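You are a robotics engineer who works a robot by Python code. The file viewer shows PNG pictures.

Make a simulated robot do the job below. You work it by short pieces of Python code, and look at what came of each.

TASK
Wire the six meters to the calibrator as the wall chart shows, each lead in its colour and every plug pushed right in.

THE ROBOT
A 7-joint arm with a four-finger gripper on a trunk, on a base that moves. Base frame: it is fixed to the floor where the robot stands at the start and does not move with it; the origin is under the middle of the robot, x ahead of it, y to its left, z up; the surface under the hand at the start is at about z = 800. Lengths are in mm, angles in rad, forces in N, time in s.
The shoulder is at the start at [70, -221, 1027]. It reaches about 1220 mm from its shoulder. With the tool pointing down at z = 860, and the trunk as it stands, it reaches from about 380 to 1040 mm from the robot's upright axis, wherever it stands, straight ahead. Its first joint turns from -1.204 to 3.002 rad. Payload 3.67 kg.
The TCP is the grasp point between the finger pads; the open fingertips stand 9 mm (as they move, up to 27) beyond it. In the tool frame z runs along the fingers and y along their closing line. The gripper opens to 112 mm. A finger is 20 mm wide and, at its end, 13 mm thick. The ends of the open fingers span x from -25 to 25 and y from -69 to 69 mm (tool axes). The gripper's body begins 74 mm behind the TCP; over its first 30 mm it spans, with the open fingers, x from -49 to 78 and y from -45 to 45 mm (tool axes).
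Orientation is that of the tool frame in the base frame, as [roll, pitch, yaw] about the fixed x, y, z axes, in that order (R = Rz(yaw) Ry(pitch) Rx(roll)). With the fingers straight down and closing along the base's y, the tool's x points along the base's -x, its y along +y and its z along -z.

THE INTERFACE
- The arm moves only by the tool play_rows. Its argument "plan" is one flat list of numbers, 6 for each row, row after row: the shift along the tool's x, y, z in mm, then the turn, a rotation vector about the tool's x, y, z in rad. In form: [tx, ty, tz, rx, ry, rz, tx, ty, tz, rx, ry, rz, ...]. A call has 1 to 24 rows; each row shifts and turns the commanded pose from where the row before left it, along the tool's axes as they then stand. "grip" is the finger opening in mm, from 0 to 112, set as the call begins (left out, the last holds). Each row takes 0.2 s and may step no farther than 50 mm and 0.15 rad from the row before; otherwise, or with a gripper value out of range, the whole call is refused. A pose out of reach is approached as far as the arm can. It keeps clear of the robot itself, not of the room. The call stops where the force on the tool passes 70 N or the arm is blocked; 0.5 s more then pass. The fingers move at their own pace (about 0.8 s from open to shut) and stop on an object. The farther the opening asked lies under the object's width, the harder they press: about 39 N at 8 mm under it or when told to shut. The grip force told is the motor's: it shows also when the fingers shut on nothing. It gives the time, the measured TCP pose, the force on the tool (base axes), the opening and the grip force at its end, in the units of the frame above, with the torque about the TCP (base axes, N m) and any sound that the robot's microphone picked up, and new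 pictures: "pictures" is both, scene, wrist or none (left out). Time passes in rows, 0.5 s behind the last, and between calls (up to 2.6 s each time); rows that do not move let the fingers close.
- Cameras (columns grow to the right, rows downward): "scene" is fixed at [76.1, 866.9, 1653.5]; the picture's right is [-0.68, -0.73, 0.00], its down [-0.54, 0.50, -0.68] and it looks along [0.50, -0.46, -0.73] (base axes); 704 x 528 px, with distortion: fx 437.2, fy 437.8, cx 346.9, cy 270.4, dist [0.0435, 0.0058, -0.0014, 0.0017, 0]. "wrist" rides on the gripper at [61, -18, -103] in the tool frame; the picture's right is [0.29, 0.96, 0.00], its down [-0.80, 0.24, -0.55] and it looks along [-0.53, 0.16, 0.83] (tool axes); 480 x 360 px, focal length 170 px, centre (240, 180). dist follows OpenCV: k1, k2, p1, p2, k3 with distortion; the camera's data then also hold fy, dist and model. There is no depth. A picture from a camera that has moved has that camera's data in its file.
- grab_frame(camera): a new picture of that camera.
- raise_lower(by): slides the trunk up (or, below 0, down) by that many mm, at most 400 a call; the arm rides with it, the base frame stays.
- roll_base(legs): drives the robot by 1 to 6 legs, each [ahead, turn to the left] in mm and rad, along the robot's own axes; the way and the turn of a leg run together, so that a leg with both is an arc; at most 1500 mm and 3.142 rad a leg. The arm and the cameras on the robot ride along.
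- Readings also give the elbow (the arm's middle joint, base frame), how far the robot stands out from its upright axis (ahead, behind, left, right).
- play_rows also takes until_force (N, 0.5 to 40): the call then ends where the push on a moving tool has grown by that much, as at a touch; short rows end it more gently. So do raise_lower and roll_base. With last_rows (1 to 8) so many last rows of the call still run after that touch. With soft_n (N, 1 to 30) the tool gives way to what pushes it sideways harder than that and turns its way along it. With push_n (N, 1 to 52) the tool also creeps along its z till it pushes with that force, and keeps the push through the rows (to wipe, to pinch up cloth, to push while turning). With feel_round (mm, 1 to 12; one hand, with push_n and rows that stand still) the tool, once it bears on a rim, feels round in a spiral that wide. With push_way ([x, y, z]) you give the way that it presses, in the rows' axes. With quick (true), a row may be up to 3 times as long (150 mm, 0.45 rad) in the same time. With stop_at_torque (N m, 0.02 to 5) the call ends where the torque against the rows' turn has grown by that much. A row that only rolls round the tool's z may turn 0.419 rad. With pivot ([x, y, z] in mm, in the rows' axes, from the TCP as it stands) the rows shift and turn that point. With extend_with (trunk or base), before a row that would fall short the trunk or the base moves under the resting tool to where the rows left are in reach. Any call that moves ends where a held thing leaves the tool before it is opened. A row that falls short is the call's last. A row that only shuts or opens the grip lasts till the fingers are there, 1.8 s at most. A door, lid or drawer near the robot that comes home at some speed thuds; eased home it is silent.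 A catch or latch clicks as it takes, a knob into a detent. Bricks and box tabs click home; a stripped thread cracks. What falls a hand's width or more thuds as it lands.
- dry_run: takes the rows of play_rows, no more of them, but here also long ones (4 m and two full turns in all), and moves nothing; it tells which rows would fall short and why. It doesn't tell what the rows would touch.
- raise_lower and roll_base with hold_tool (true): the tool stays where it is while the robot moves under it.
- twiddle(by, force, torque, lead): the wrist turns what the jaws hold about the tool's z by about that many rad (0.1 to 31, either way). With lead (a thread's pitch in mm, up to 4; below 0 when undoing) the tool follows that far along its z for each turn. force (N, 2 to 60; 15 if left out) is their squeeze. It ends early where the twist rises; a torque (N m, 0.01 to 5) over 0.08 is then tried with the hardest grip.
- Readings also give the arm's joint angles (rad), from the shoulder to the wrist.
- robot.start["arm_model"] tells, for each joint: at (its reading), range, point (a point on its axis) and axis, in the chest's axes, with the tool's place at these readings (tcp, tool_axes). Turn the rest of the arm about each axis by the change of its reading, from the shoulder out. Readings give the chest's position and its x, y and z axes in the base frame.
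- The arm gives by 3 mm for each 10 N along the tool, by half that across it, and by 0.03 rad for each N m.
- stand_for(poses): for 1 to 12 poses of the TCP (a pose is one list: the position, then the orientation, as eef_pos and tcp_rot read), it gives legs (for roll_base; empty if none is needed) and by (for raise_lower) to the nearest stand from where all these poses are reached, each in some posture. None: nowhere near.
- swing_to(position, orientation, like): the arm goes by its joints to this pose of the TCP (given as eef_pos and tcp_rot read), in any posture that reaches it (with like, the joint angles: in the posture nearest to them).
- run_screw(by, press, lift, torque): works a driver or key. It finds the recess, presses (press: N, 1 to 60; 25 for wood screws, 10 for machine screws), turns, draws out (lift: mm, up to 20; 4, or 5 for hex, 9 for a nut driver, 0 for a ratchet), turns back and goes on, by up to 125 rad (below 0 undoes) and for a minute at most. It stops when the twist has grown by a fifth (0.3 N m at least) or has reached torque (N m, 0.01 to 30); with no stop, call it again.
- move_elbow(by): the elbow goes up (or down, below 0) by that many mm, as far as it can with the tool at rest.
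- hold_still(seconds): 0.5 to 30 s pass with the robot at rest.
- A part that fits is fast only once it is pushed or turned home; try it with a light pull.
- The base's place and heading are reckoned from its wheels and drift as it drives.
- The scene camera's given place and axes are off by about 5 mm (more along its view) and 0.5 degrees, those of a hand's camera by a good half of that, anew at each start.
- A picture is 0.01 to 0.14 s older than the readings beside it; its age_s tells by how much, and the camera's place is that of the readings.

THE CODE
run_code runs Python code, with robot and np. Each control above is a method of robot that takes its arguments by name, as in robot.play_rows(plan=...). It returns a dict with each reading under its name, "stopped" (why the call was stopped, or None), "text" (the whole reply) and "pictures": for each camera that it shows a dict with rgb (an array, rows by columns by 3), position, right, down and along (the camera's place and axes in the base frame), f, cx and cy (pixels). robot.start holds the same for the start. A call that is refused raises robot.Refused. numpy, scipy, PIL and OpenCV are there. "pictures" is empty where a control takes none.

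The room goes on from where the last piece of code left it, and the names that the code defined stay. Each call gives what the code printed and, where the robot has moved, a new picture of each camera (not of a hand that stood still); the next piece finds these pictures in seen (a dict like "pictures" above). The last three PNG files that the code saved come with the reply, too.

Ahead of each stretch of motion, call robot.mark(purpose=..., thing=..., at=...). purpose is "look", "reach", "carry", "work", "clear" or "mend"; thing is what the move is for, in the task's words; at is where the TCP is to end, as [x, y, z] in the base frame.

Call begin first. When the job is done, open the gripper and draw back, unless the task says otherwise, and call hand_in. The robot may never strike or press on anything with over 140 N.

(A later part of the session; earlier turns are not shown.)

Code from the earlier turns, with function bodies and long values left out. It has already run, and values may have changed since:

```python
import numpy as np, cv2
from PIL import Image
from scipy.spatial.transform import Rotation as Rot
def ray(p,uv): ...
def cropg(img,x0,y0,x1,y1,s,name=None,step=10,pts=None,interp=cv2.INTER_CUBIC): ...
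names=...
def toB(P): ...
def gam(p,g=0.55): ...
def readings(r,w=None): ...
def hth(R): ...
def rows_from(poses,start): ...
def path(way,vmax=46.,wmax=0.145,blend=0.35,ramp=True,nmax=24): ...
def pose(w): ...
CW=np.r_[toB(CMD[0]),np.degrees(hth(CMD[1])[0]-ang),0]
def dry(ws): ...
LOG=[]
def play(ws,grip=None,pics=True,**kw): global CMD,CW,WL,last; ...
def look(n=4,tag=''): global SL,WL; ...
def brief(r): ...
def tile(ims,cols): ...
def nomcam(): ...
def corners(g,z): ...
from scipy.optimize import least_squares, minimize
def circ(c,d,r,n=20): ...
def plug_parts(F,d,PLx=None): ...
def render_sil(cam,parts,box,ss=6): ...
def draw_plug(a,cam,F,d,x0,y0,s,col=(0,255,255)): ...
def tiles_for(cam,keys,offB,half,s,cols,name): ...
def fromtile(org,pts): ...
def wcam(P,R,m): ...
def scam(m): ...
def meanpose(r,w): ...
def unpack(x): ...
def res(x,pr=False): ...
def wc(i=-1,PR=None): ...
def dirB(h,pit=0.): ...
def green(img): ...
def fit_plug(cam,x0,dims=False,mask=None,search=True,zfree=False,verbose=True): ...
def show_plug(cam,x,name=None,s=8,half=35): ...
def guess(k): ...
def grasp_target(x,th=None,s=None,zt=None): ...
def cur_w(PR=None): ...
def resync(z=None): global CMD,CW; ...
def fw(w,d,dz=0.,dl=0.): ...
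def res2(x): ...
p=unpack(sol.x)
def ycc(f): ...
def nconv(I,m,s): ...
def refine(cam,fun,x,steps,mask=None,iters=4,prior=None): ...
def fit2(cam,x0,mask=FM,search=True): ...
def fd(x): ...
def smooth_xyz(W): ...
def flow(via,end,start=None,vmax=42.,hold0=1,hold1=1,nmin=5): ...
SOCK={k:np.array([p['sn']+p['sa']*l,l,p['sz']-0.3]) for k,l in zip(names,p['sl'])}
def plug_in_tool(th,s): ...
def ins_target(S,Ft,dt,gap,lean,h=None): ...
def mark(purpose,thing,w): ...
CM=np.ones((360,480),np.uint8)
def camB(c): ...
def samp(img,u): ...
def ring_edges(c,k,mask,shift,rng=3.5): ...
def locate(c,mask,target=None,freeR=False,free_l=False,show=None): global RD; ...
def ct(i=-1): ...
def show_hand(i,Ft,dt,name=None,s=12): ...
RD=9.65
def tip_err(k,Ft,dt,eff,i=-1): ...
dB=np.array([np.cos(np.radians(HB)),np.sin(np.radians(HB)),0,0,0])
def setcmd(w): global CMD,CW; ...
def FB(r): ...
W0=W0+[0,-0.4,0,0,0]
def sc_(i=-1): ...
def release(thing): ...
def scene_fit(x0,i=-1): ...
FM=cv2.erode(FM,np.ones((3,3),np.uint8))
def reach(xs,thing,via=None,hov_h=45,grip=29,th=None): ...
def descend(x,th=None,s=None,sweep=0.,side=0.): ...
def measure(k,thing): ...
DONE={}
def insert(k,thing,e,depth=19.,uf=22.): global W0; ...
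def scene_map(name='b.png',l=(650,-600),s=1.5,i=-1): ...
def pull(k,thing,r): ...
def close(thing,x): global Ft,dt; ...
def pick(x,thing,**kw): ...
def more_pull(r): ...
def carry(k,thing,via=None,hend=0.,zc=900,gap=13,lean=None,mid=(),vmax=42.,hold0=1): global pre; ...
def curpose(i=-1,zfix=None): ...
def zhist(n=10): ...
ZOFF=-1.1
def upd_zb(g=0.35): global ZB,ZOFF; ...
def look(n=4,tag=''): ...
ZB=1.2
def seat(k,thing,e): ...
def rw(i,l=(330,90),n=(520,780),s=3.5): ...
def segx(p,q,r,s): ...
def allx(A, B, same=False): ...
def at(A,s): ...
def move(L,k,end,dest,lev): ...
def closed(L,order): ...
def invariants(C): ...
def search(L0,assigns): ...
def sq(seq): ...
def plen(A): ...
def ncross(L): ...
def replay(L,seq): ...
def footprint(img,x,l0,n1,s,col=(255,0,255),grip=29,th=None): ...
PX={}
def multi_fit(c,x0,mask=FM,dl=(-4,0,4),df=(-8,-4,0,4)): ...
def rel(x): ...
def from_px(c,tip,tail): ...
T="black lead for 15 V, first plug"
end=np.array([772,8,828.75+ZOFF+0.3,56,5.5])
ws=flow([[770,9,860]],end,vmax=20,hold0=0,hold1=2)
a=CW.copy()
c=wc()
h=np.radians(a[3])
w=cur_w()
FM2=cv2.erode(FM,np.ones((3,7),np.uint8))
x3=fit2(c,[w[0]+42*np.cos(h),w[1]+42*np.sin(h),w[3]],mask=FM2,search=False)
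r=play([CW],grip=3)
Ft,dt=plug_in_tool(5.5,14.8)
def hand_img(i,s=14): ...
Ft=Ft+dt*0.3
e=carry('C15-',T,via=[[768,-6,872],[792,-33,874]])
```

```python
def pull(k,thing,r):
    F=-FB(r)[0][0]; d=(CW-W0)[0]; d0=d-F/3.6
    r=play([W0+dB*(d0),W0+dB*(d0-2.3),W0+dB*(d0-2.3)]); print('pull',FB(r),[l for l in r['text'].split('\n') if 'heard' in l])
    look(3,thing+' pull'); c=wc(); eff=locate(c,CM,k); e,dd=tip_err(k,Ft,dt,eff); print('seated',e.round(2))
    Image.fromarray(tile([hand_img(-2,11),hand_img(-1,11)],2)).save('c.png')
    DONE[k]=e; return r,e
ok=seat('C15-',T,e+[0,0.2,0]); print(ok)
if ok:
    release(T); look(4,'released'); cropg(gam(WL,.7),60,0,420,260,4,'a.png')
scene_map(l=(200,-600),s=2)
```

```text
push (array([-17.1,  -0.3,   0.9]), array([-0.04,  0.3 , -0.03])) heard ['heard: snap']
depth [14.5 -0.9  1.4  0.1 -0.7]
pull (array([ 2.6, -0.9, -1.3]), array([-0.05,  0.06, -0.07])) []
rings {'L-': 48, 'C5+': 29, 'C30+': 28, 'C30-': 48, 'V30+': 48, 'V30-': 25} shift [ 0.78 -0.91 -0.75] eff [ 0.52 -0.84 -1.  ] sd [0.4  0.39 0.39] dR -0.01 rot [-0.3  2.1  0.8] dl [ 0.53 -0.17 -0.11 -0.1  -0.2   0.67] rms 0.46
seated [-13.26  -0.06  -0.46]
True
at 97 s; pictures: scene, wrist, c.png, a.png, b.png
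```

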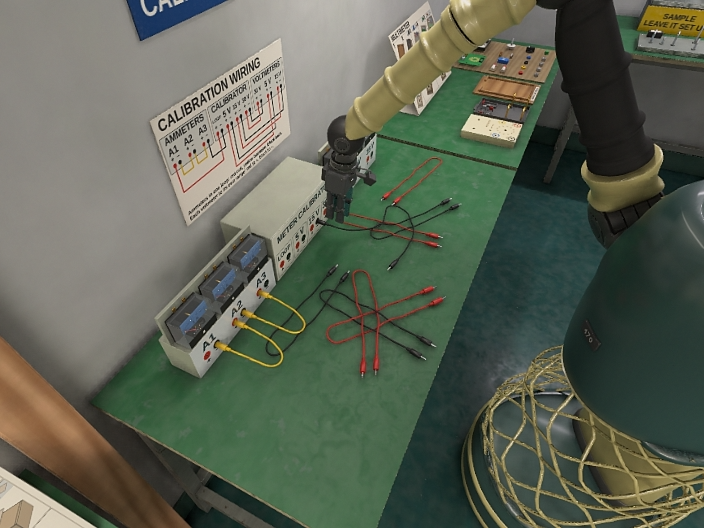

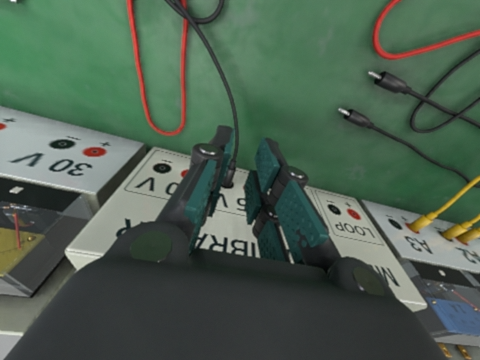

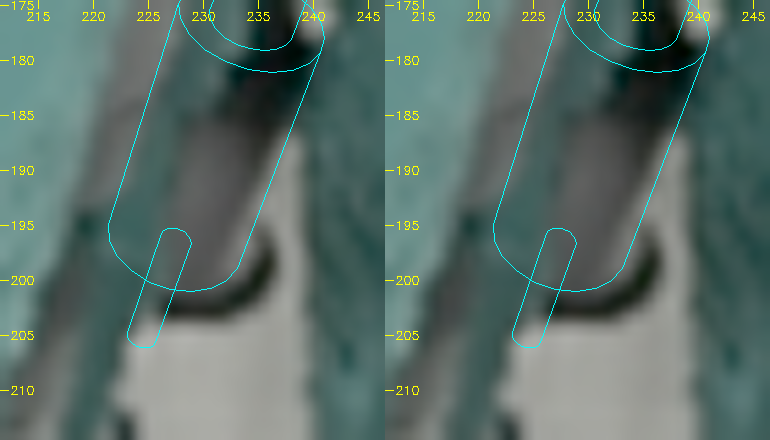

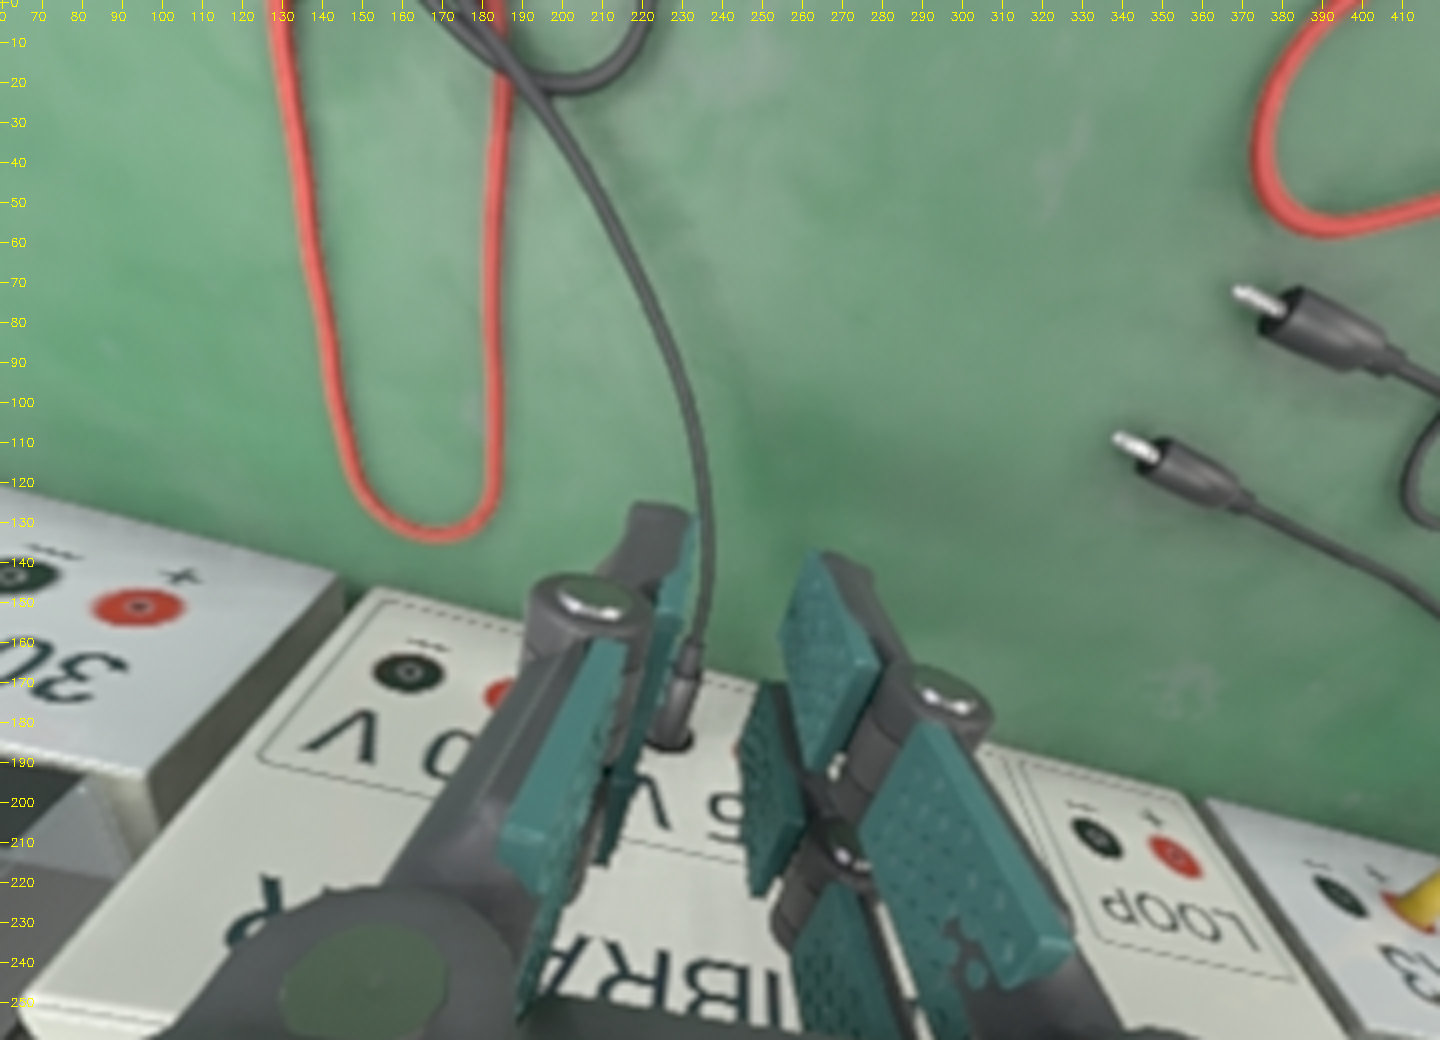

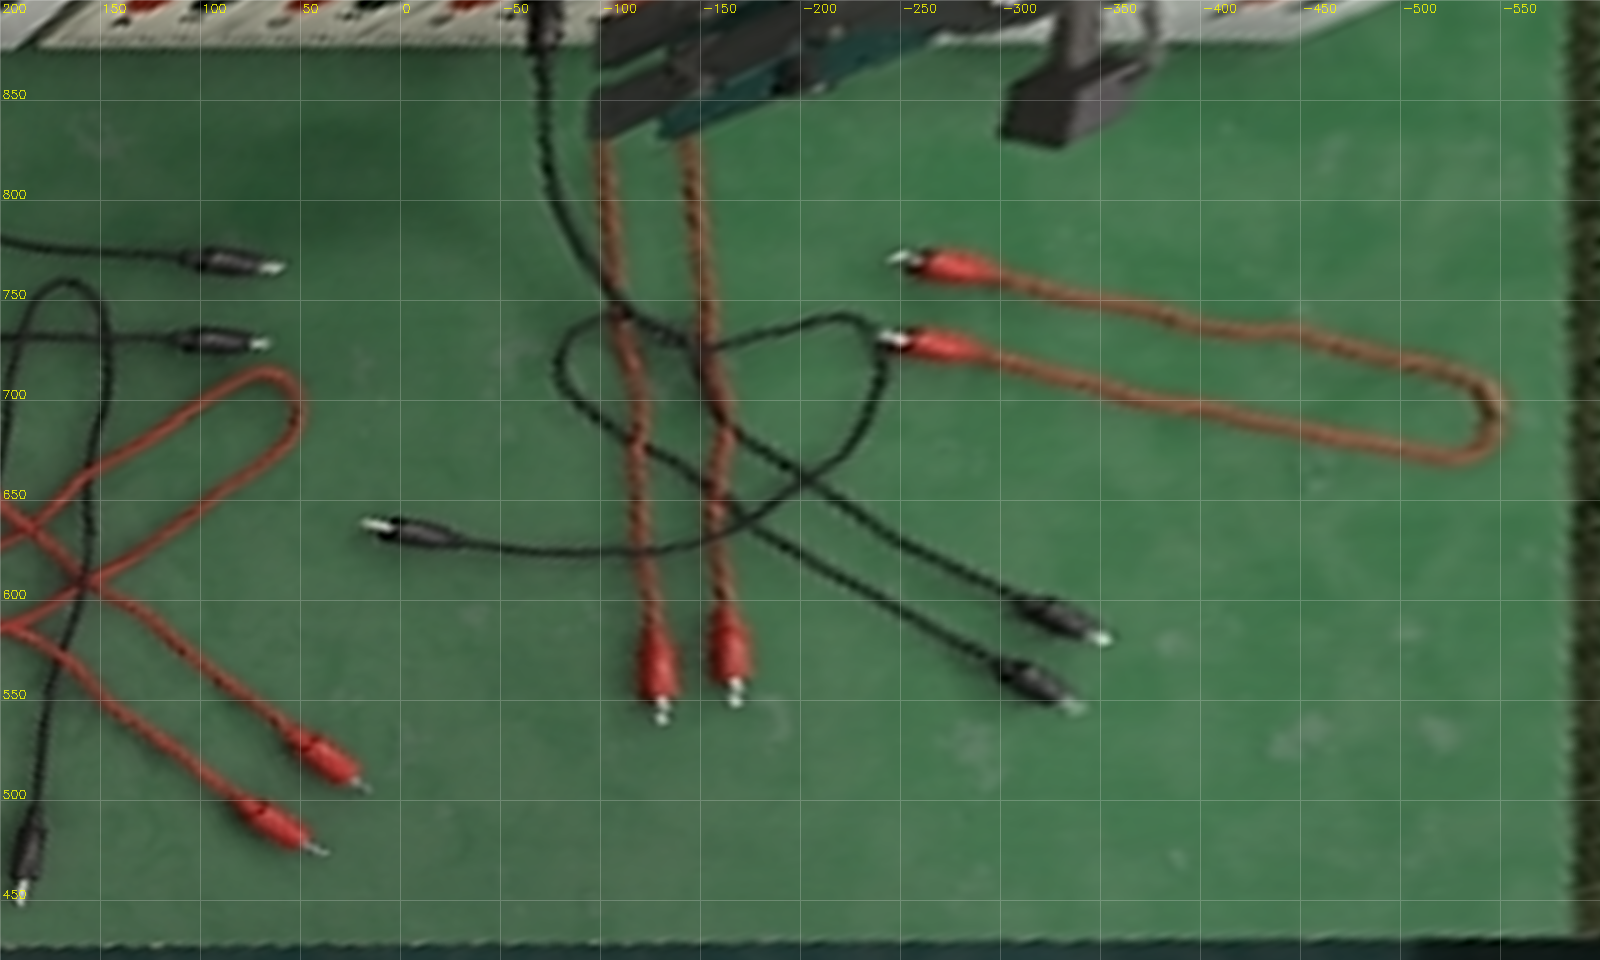

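```python
T="red lead for 15 V, first plug"
xp=reach(PX['R4a'],T,via=[[785,-75,920],[763,-285,915]])
```

```text
{'clock': 100.5, 'wrist_force': [0.5, 0.2, -0.1], 'moment': [-0.03, 0.0, 0.06], 'finger_gap': 29.3, 'gripper_force': 0.1, 'joint angles': [2.934, 0.564, -0.606, 1.97, -0.358, -0.689, -1.321], 'stopped': None} B [ 763.2 -302.8  877.1]
["joints allow a turn about the tool's z of: [5.585, -1.745]"]
plug [ 767.69 -257.78   78.72] 0.044
corr [ -2.7   3.1 -48.    0.3   0.2]
at 101 s; pictures: scene, wrist, a.png
```

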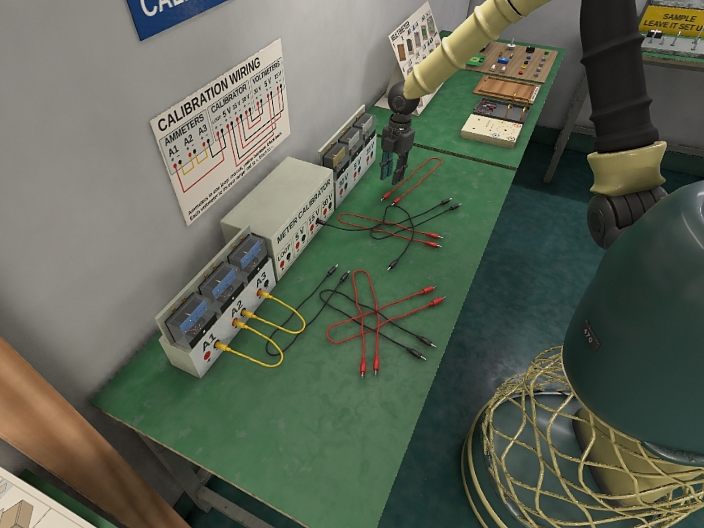

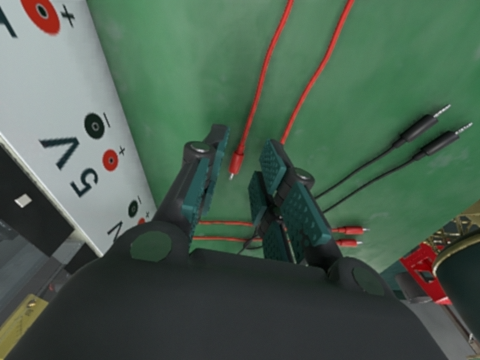

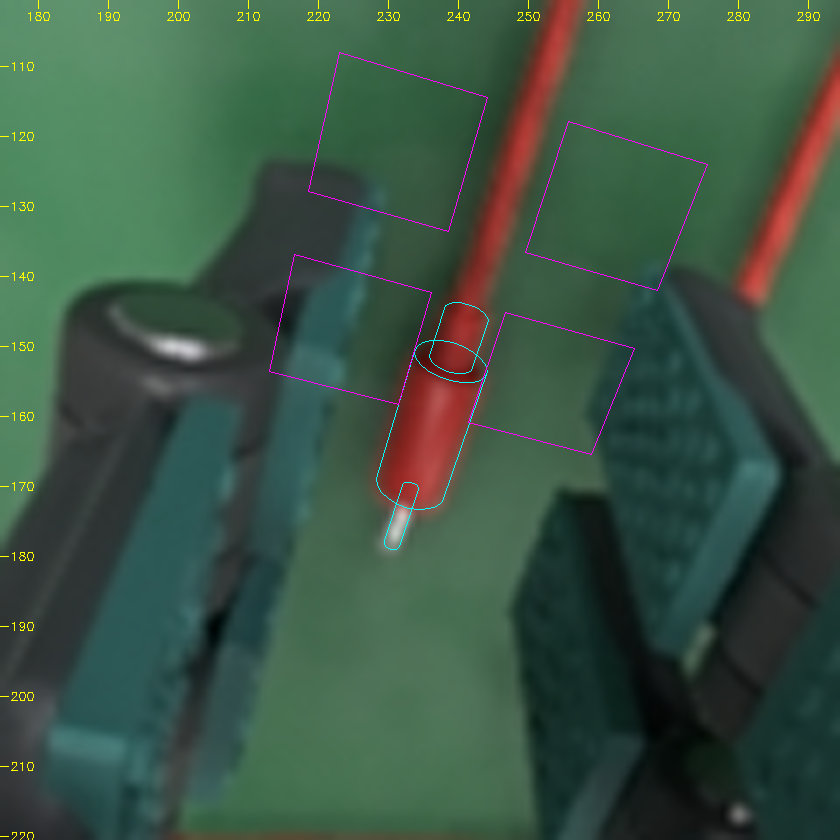

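```python
def resid(L):
    rd=readings(L['r'],L['W']); P=np.mean([v[0] for v in rd.values()],0); R=Rot.from_matrix(np.array([v[1] for v in rd.values()])).mean().as_matrix()
    return toB(P-L['CMD'][0]),toB(Rot.from_matrix(R@L['CMD'][1].T).as_rotvec())*1e3
for i,L in enumerate(LOG):
    if i>=9 and np.linalg.norm(L['r']['wrist_force'])<2: 
        a,b=resid(L); print(i,L['tag'][-12:],L['CW'][:4].round(),a.round(1),b.round(1))
print(ZB)
```

```text
9 Y1a released [810. 357. 908.   0.] [ 0.4 -0.6 -0.3] [-5.1  0.2  0.8]
10 d plug hover [651. 368. 874. 157.] [ 0.6 -0.8  0.1] [-4.7 -0.8  5.5]
12  plug closed [650. 369. 829. 156.] [ 1.5 -0.3  0.1] [-4.5 -3.8  1.7]
13 ond plug pre [807. 422. 863.   0.] [ 0.4 -0.3 -0.4] [-2.5  2.6 -1.9]
16 released [809. 422. 909.   0.] [-0.7  1.2  0.1] [2.1 4.  4.6]
17 t plug hover [574. 507. 874. 104.] [-0.2 -0.4  0.9] [-0.7  4.  -1.5]
18 st plug down [574. 509. 829. 105.] [ 0.3 -0.9  0.9] [-0.7  2.  -2.2]
19 st plug down [574. 507. 829. 105.] [ 0.2 -0.   2.1] [-1.   2.1 -1.8]
20  plug closed [574. 507. 829. 105.] [ 0.4 -0.1  1.9] [-1.2  2.2 -1.9]
21 rst plug pre [808. 258. 863.   0.] [ 0.6 -1.   2. ] [-4.9 -2.2 -2.9]
24 released [809. 259. 908.   0.] [-0.1 -0.1  2.2] [-1.2 -1.3  2.9]
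25 d plug hover [682. 334. 874. 125.] [ 0.5 -0.3  2.5] [-3.   0.2  1.2]
26 odd [682. 334. 829. 124.] [ 0.4 -0.3  0.6] [-3.3  1.6  1.7]
28  plug closed [682. 334. 828. 124.] [ 1.1 -0.5  1.3] [-4.4 -3.5  1.1]
29 ond plug pre [806. 324. 863.   0.] [-0.6 -0.2  0.8] [-2.   2.1  0.9]
31 nd plug pull [832. 325. 864.   0.] [ 1.1 -0.2 -0.6] [-1.7  3.4  1.7]
32 released [809. 325. 909.   0.] [ 1.2 -0.1  0.3] [-4.2  6.1 -0.1]
33 right pile [650. -50. 925.  60.] [-0.3  0.3  1.7] [-4.3 -2.9 -1. ]
34 t plug hover [712. -63. 874.  82.] [ 2.6 -0.9  1.9] [-0.5 -0.5  4. ]
35 st plug down [709. -61. 827.  82.] [ 1.9 -0.4  2.3] [ 0.8 -0.4  1.2]
36 sweep2 [701. -80. 827.  82.] [ 1.3 -0.7  2.8] [ 0.4 -0.6  1.1]
37 down [697. -80. 827.  90.] [ 1.2 -0.3  2.8] [-0.9 -0.4  2.6]
38 closed [697. -80. 827.  90.] [1.1 0.4 2.7] [-0.4 -0.4  3.1]
39 K3a drawn [718.  30. 885.  72.] [ 0.9 -0.6  2.3] [-0.8 -0.   0.4]
41 closed [762.  -2. 826.  56.] [ 1.1 -1.2  2.7] [-0.6  2.7  2.6]
42 rst plug pre [808. -35. 863.   0.] [ 0.7 -1.3  1. ] [-3.6 -0.7  3.6]
45 released [810. -33. 908.   0.] [ 0.9 -0.2  1.3] [-3.8  0.9  2.2]
46 t plug hover [ 761. -302.  874.   79.] [ 1.5 -0.2  3.5] [-3.8 -1.3 -3.6]
2.367309216201434
at 101 s; pictures: none, as the robot has not moved
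```

```python
ZL=CW[1]
def upd_zb(g=0.6):
    global ZB,ZOFF,ZL
    L=LOG[-1]; ZB-=0.003*(L['CW'][1]-ZL); ZL=L['CW'][1]
    if np.linalg.norm(L['r']['wrist_force'])<2.0 and not L['r']['stopped']:
        ZB+=g*(resid(L)[0][2]-ZB)
    ZOFF=-ZB-0.25
ZB=3.2; ZOFF=-3.45
xp=fit2(wc(),xp,search=False)
def pick(x,thing,**kw):
    r=descend(x,**kw)
    if r['wrist_force'][2]<0.6:
        r=play([fw(CW,0,-1.0)]); print('lower',FB(r))
    if not 0.3<r['wrist_force'][2]<8.5: print('odd touch'); look(3,'odd'); return None
    return close(thing,x)
s=pick(xp,T)
if s: e=carry('V15+',T,via=[[762,-305,885],[785,-378,890]])
scene_map(l=(200,-600),s=2)
```

```text
plug [ 767.69 -257.49   78.72] 0.044
down F (array([0.9, 0.9, 2.9]), array([-0.  ,  0.02, -0.01])) z 829.1 cmd [ 758.  -298.7  825.4   78.9    5.5]
plug [ 767.48 -257.55   80.07] 0.047
s 15.37 lat -0.57 dh 1.1
closed 12.4 31.4 (array([-0.8, -1. , -0.3]), array([-0.01,  0.01,  0.03]))
{'clock': 106.6, 'wrist_force': [0.7, -0.2, -0.1], 'moment': [0.03, 0.01, -0.01], 'finger_gap': 12.4, 'gripper_force': 31.4, 'joint angles': [2.663, 0.387, -0.81, 1.857, 0.241, -0.593, -0.553], 'stopped': None} B [ 811.8 -383.5  866.3]
["joints allow a turn about the tool's z of: [4.189, -3.142]"]
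rings {'V30-': 48, 'V15+': 25} shift [ 1.63 -0.98 -0.87] eff [ 1.58 -1.16 -0.98] sd [0.66 0.56 0.53] dR -0.07 rot [-1.3  0.6 -0.9] dl [ 0.17 -0.12] rms 0.43
tip err [11.25  1.87 -2.46] dir [1.    0.008 0.017]
at 107 s; pictures: scene, wrist, c.png, a.png, b.png
```

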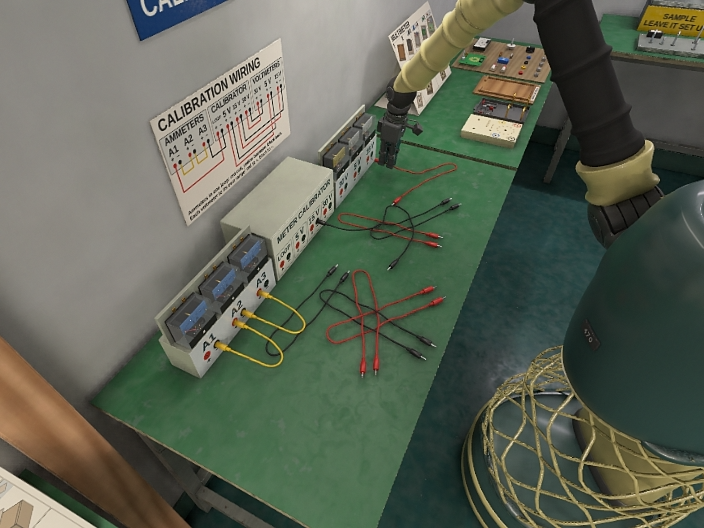

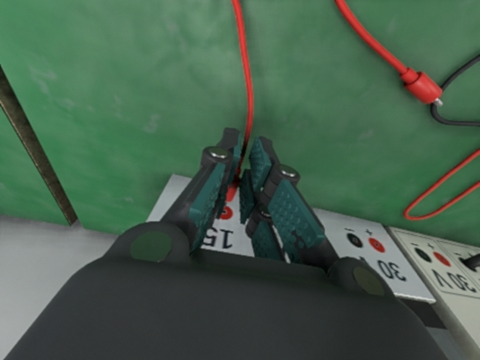

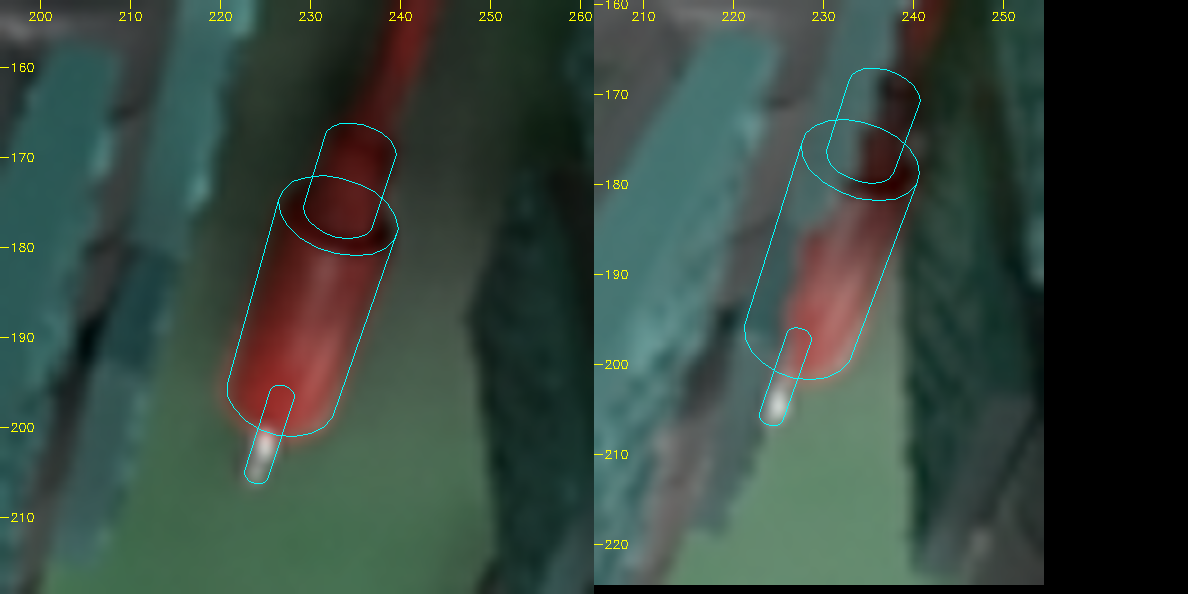

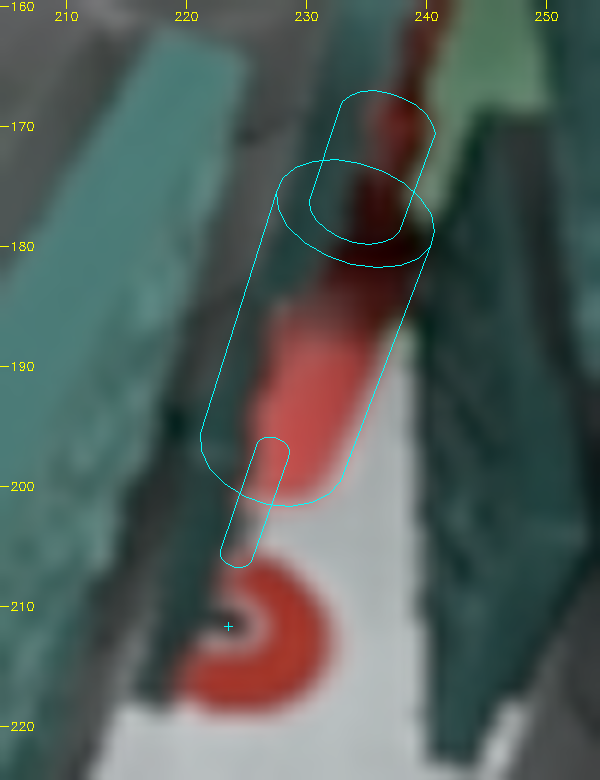

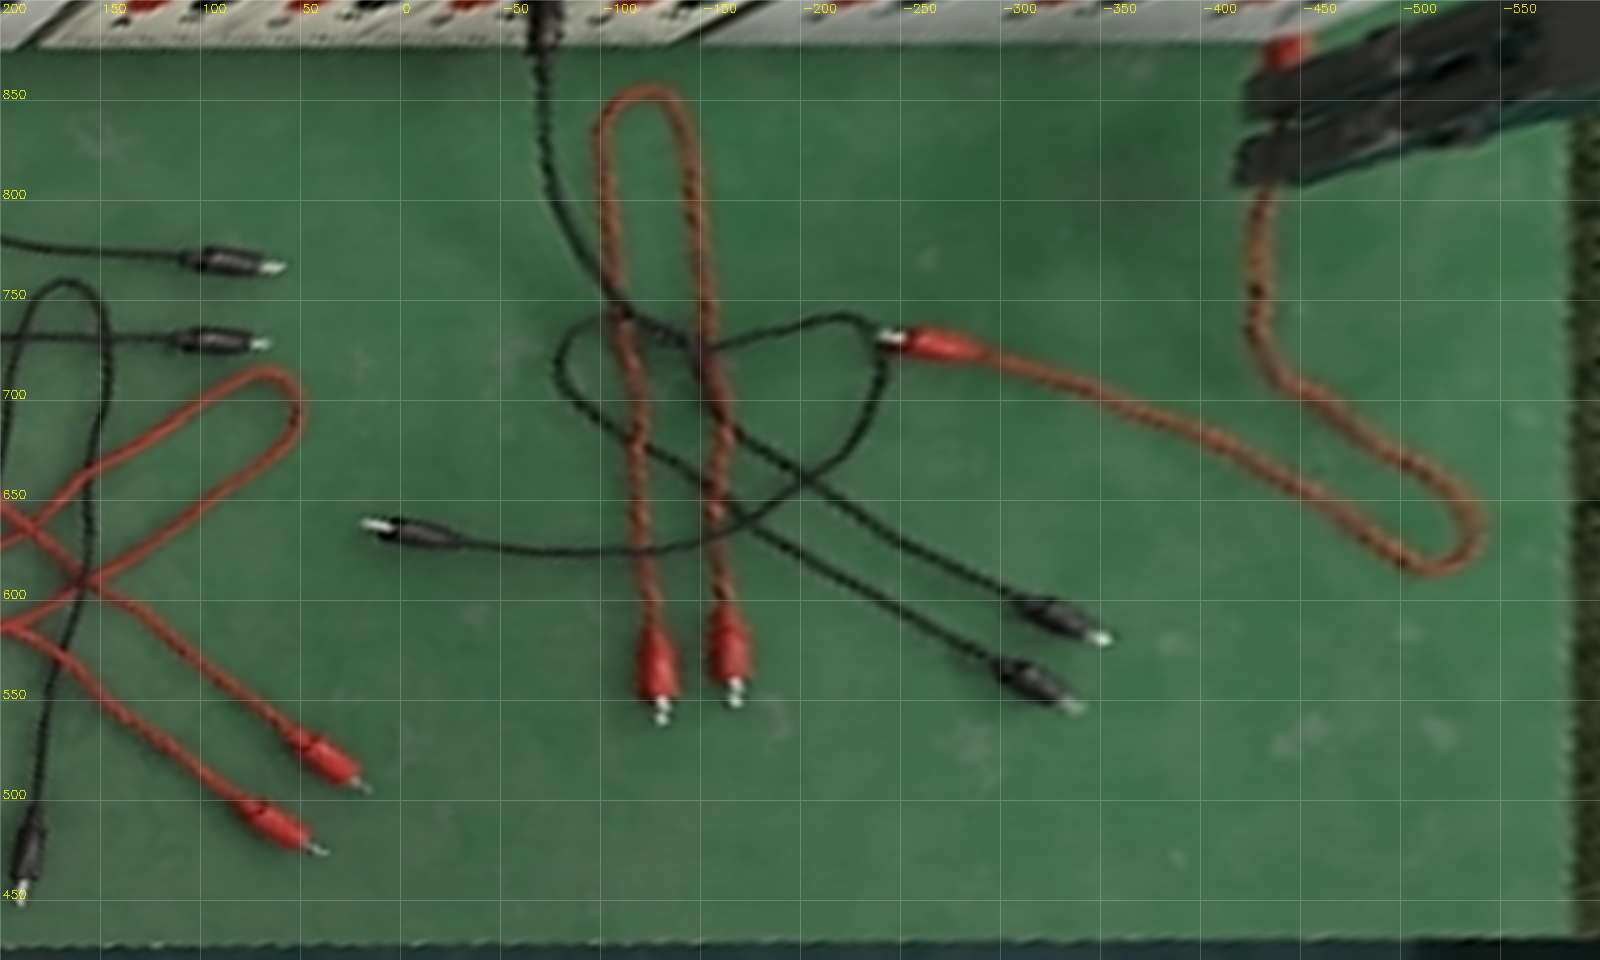

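```python
_ins=ins_target
def ins_target(S,Ft,dt,gap,lean,h=None):
    w=_ins(S,Ft,dt,gap,lean,h); w[:3]+=[-0.8,0.6,-(ZB-0.003*(S[1]-ZL))+0.6]; return w
ok=seat('V15+',T,e+[0,0,-0.2]); print(ok)
if ok:
    release(T); look(4,'released'); cropg(gam(WL,.7),120,0,480,260,4,'a.png')
scene_map(l=(200,-600),s=2)
```

```text
push (array([-14.1,   2.9,   0.1]), array([0.09, 0.3 , 0.1 ])) heard ['heard: snap']
depth [15.1 -0.7  4.1  0.2 -0.9]
pull (array([ 2.1, -0.8, -0.1]), array([-0.02,  0.06, -0.03])) []
rings {'V30-': 48} shift [ 0.03 -3.29 -0.62] eff [-0.04 -3.42 -0.71] sd [0.83 1.27 0.74] dR -0.02 rot [-0.5  0.7 -0.6] dl [0.06] rms 0.52
seated [-12.81   1.39  -0.86]
False
at 109 s; pictures: scene, wrist, c.png, b.png
```

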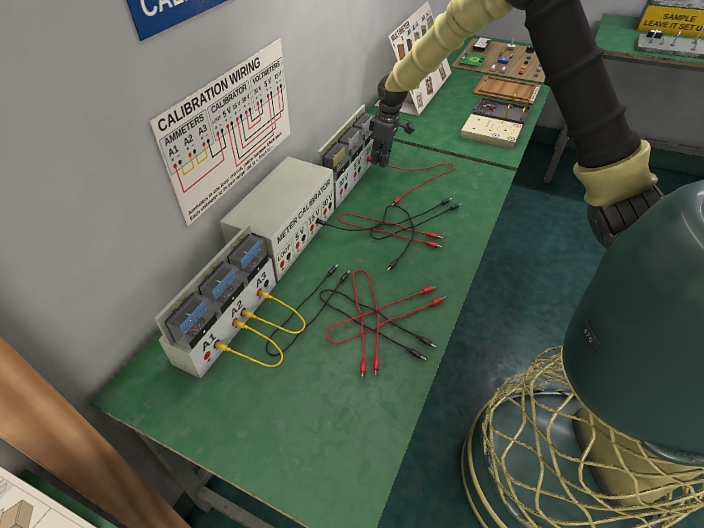

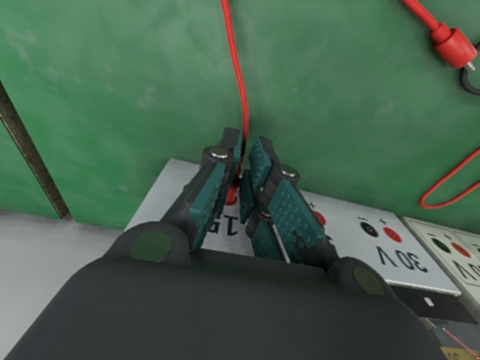

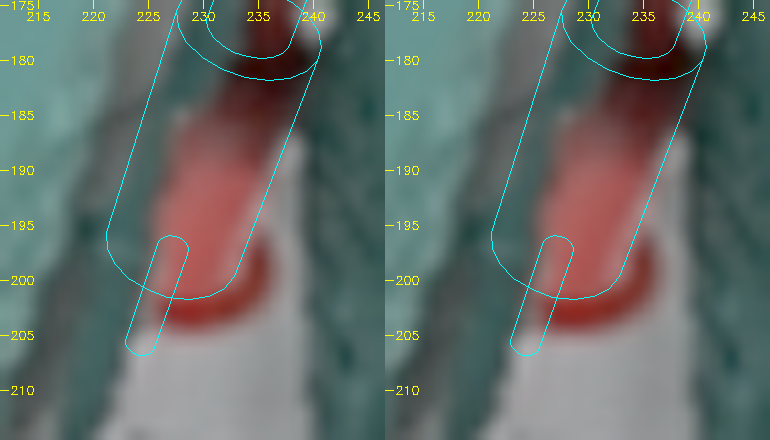

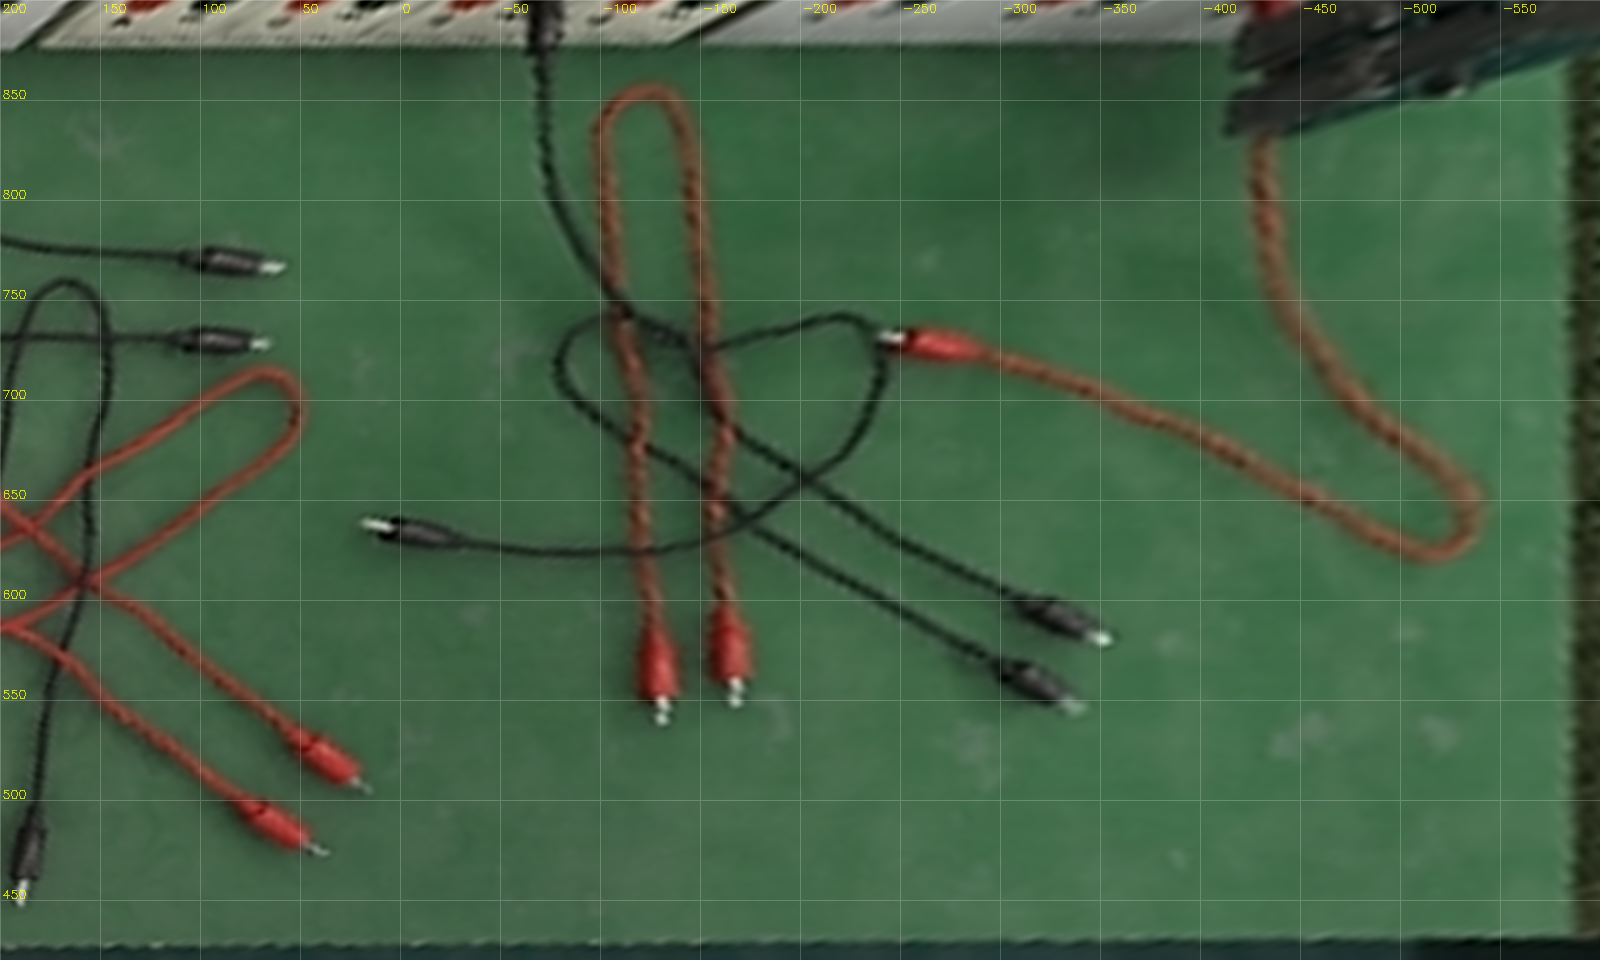

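```python
import inspect
def locate(c,mask,target=None,freeR=False,show=None,far=255):
    cb=camB(c); sh=np.array([0.8,-0.3,-0.9]); sh0=sh.copy()
    for it in range(3):
        E={k:ring_edges(c,k,mask,sh,3.5 if it==0 else 2.8) for k in names if abs(SOCK[k][1]-cb['position'][1])<far}
        E={k:v for k,v in E.items() if len(v)>=8}
        if not E: print('no rings'); return sh
        D={k:ray(cb,v) for k,v in E.items()}; ks=list(E)
        def f(x):
            C=cb['position']+x[:3]; out=[]; Rr=Rot.from_rotvec(x[4:7]).as_matrix()
            for j,k in enumerate(ks):
                d=D[k]@Rr.T; S=SOCK[k]+[0,x[7+j],0]; nn=np.array([1,-p['sa'],0]); X=C+d*(((S-C)@nn)/(d@nn))[:,None]
                out.append((np.linalg.norm(X-S,axis=1)-RD-x[3])/(0.45*max(1,np.linalg.norm(S-cb['position'])/190)))
            return np.r_[np.concatenate(out),(x[:3]-sh0)/[0.9,1.3,0.7],x[3]/.08,x[4:7]/[.0015,.0015,.003],x[7:]/0.3]
        s=least_squares(f,np.r_[sh,np.zeros(4+len(ks))],loss='soft_l1'); sh=s.x[:3]
    sd=np.sqrt(np.diag(np.linalg.inv(s.jac.T@s.jac)))
    Rr=Rot.from_rotvec(s.x[4:7]).as_matrix(); eff=sh.copy()
    if target is not None:
        v=SOCK[target]-cb['position']; eff=sh+(Rr@v-v)-(np.array([0,s.x[7+ks.index(target)],0]) if target in ks else 0)
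    print('rings',{k:len(v) for k,v in E.items()},'eff',eff.round(2),'sd',sd[:3].round(2),'rms',round(float(np.sqrt((s.fun**2).mean())),2))
    return eff
def seat(k,thing,e):
    snap,r=insert(k,thing,e)
    if not snap: print('NO SNAP'); show_hand(-1,Ft,dt,'c.png'); return False
    r,es=pull(k,thing,r); f=more_pull(r)
    return f>1.2 and es[0]<-12.4
print(tip_err('V15+',Ft,dt,locate(wc(),CM,'V15+')))
release(T); look(4,'released'); cropg(gam(WL,.7),120,100,480,260,4,'c.png')
T="red lead for 15 V, second plug"
xs_=scene_fit(PX['R4b']); xp=reach(xs_,T,via=[[775,-370,920],[728,-297,912]])
```

```text
rings {'V30+': 48, 'V30-': 48} eff [ 0.55 -2.22 -1.29] sd [0.66 1.09 0.56] rms 0.36
(array([-13.40406372,   0.1952204 ,  -0.28135296]), array([0.99988807, 0.00757733, 0.01290109]))
plug [ 729.49 -253.37   79.65] 0.103
{'clock': 113.6, 'wrist_force': [0.0, 0.2, 0.4], 'moment': [0.02, 0.0, 0.03], 'finger_gap': 28.8, 'gripper_force': 0.0, 'joint angles': [2.889, 0.422, -0.688, 2.068, -0.093, -0.613, -1.578], 'stopped': None} B [ 723.1 -296.3  877.9]
["joints allow a turn about the tool's z of: [5.76, -1.571]"]
plug [ 729.27 -249.97   78.95] 0.054
corr [ -1.8   4.6 -48.8  -0.8   0.1]
at 114 s; pictures: scene, wrist, c.png, a.png
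```

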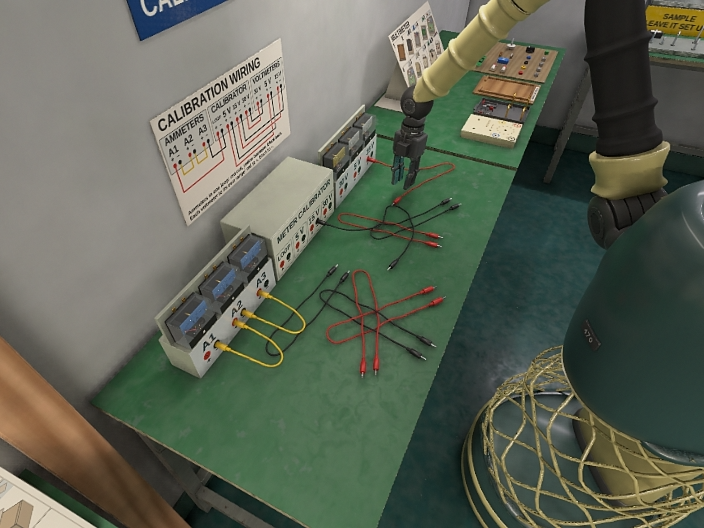

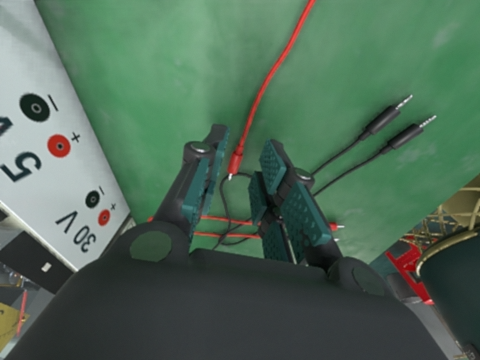

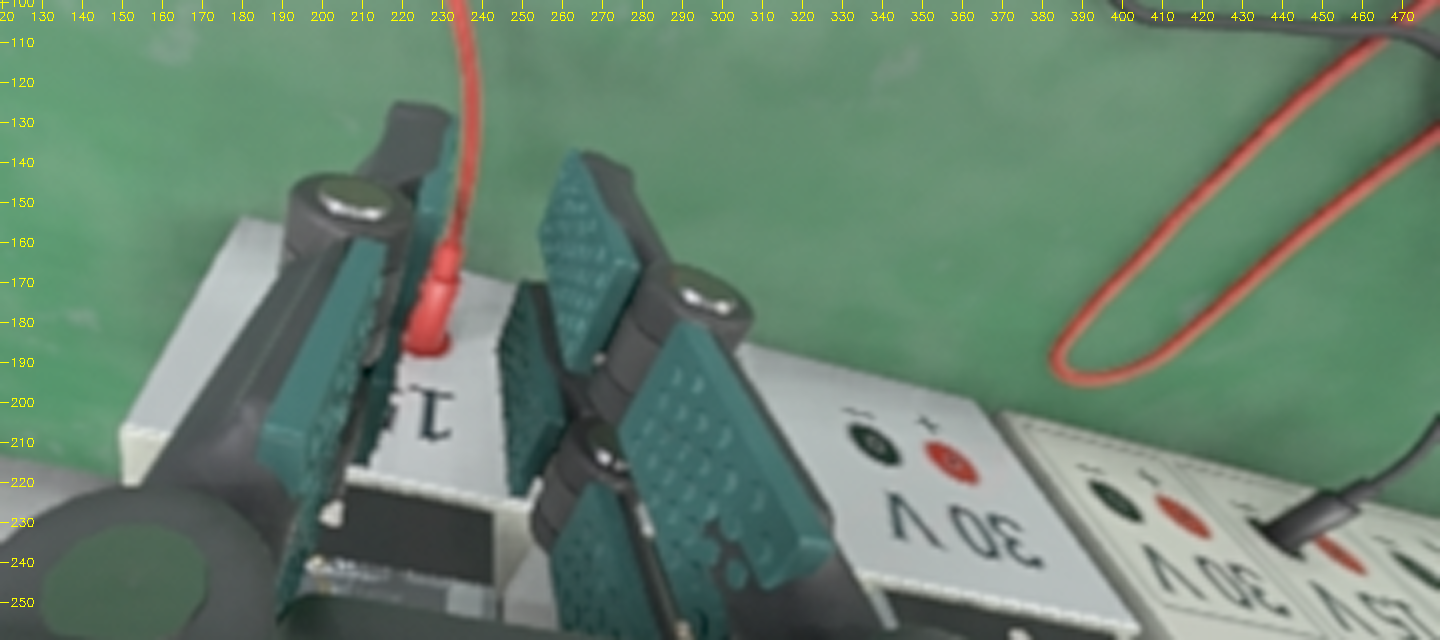

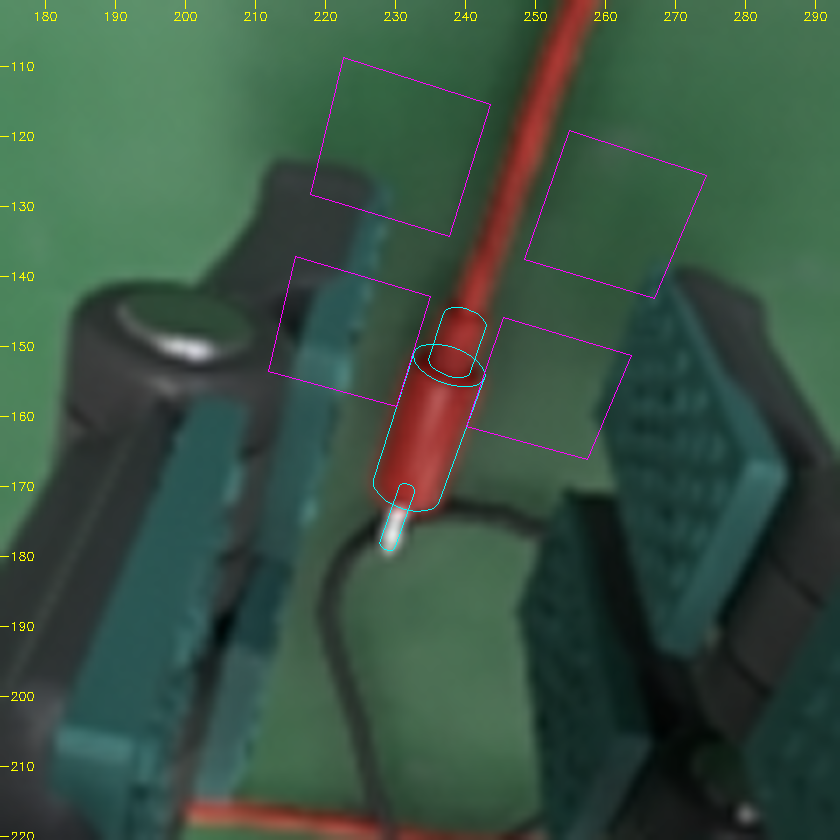

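```python
s=pick(xp,T)
if s: e=carry('C15+',T,zc=905,vmax=36)
scene_map(l=(200,-600),s=2)
```

```text
down F (array([-0.5,  0.7,  1. ]), array([-0.09,  0.  , -0.01])) z 829.5 cmd [ 720.1 -290.2  825.1   78.8    5.5]
plug [ 728.9  -248.6    79.98] 0.051
s 14.82 lat 0.28 dh 0.8
closed 12.5 34.7 (array([-0.4, -0.3,  0.9]), array([ 0.04, -0.  ,  0.01]))
{'clock': 119.0, 'wrist_force': [-0.3, -0.3, 0.6], 'moment': [-0.01, 0.02, 0.02], 'finger_gap': 12.5, 'gripper_force': 34.5, 'joint angles': [2.47, -0.159, -0.489, 1.915, 0.668, -0.658, -0.318], 'stopped': None} B [810.3  -4.4 862.2]
["joints allow a turn about the tool's z of: [0.698, -4.189]"]
rings {'A3-': 48, 'L+': 48, 'C15+': 27, 'C30+': 48, 'C30-': 48, 'V30+': 37} eff [ 0.96 -0.39 -1.65] sd [0.29 0.37 0.32] rms 0.34
tip err [11.13  1.59  1.77] dir [1.    0.009 0.013]
at 119 s; pictures: scene, wrist, c.png, a.png, b.png
```

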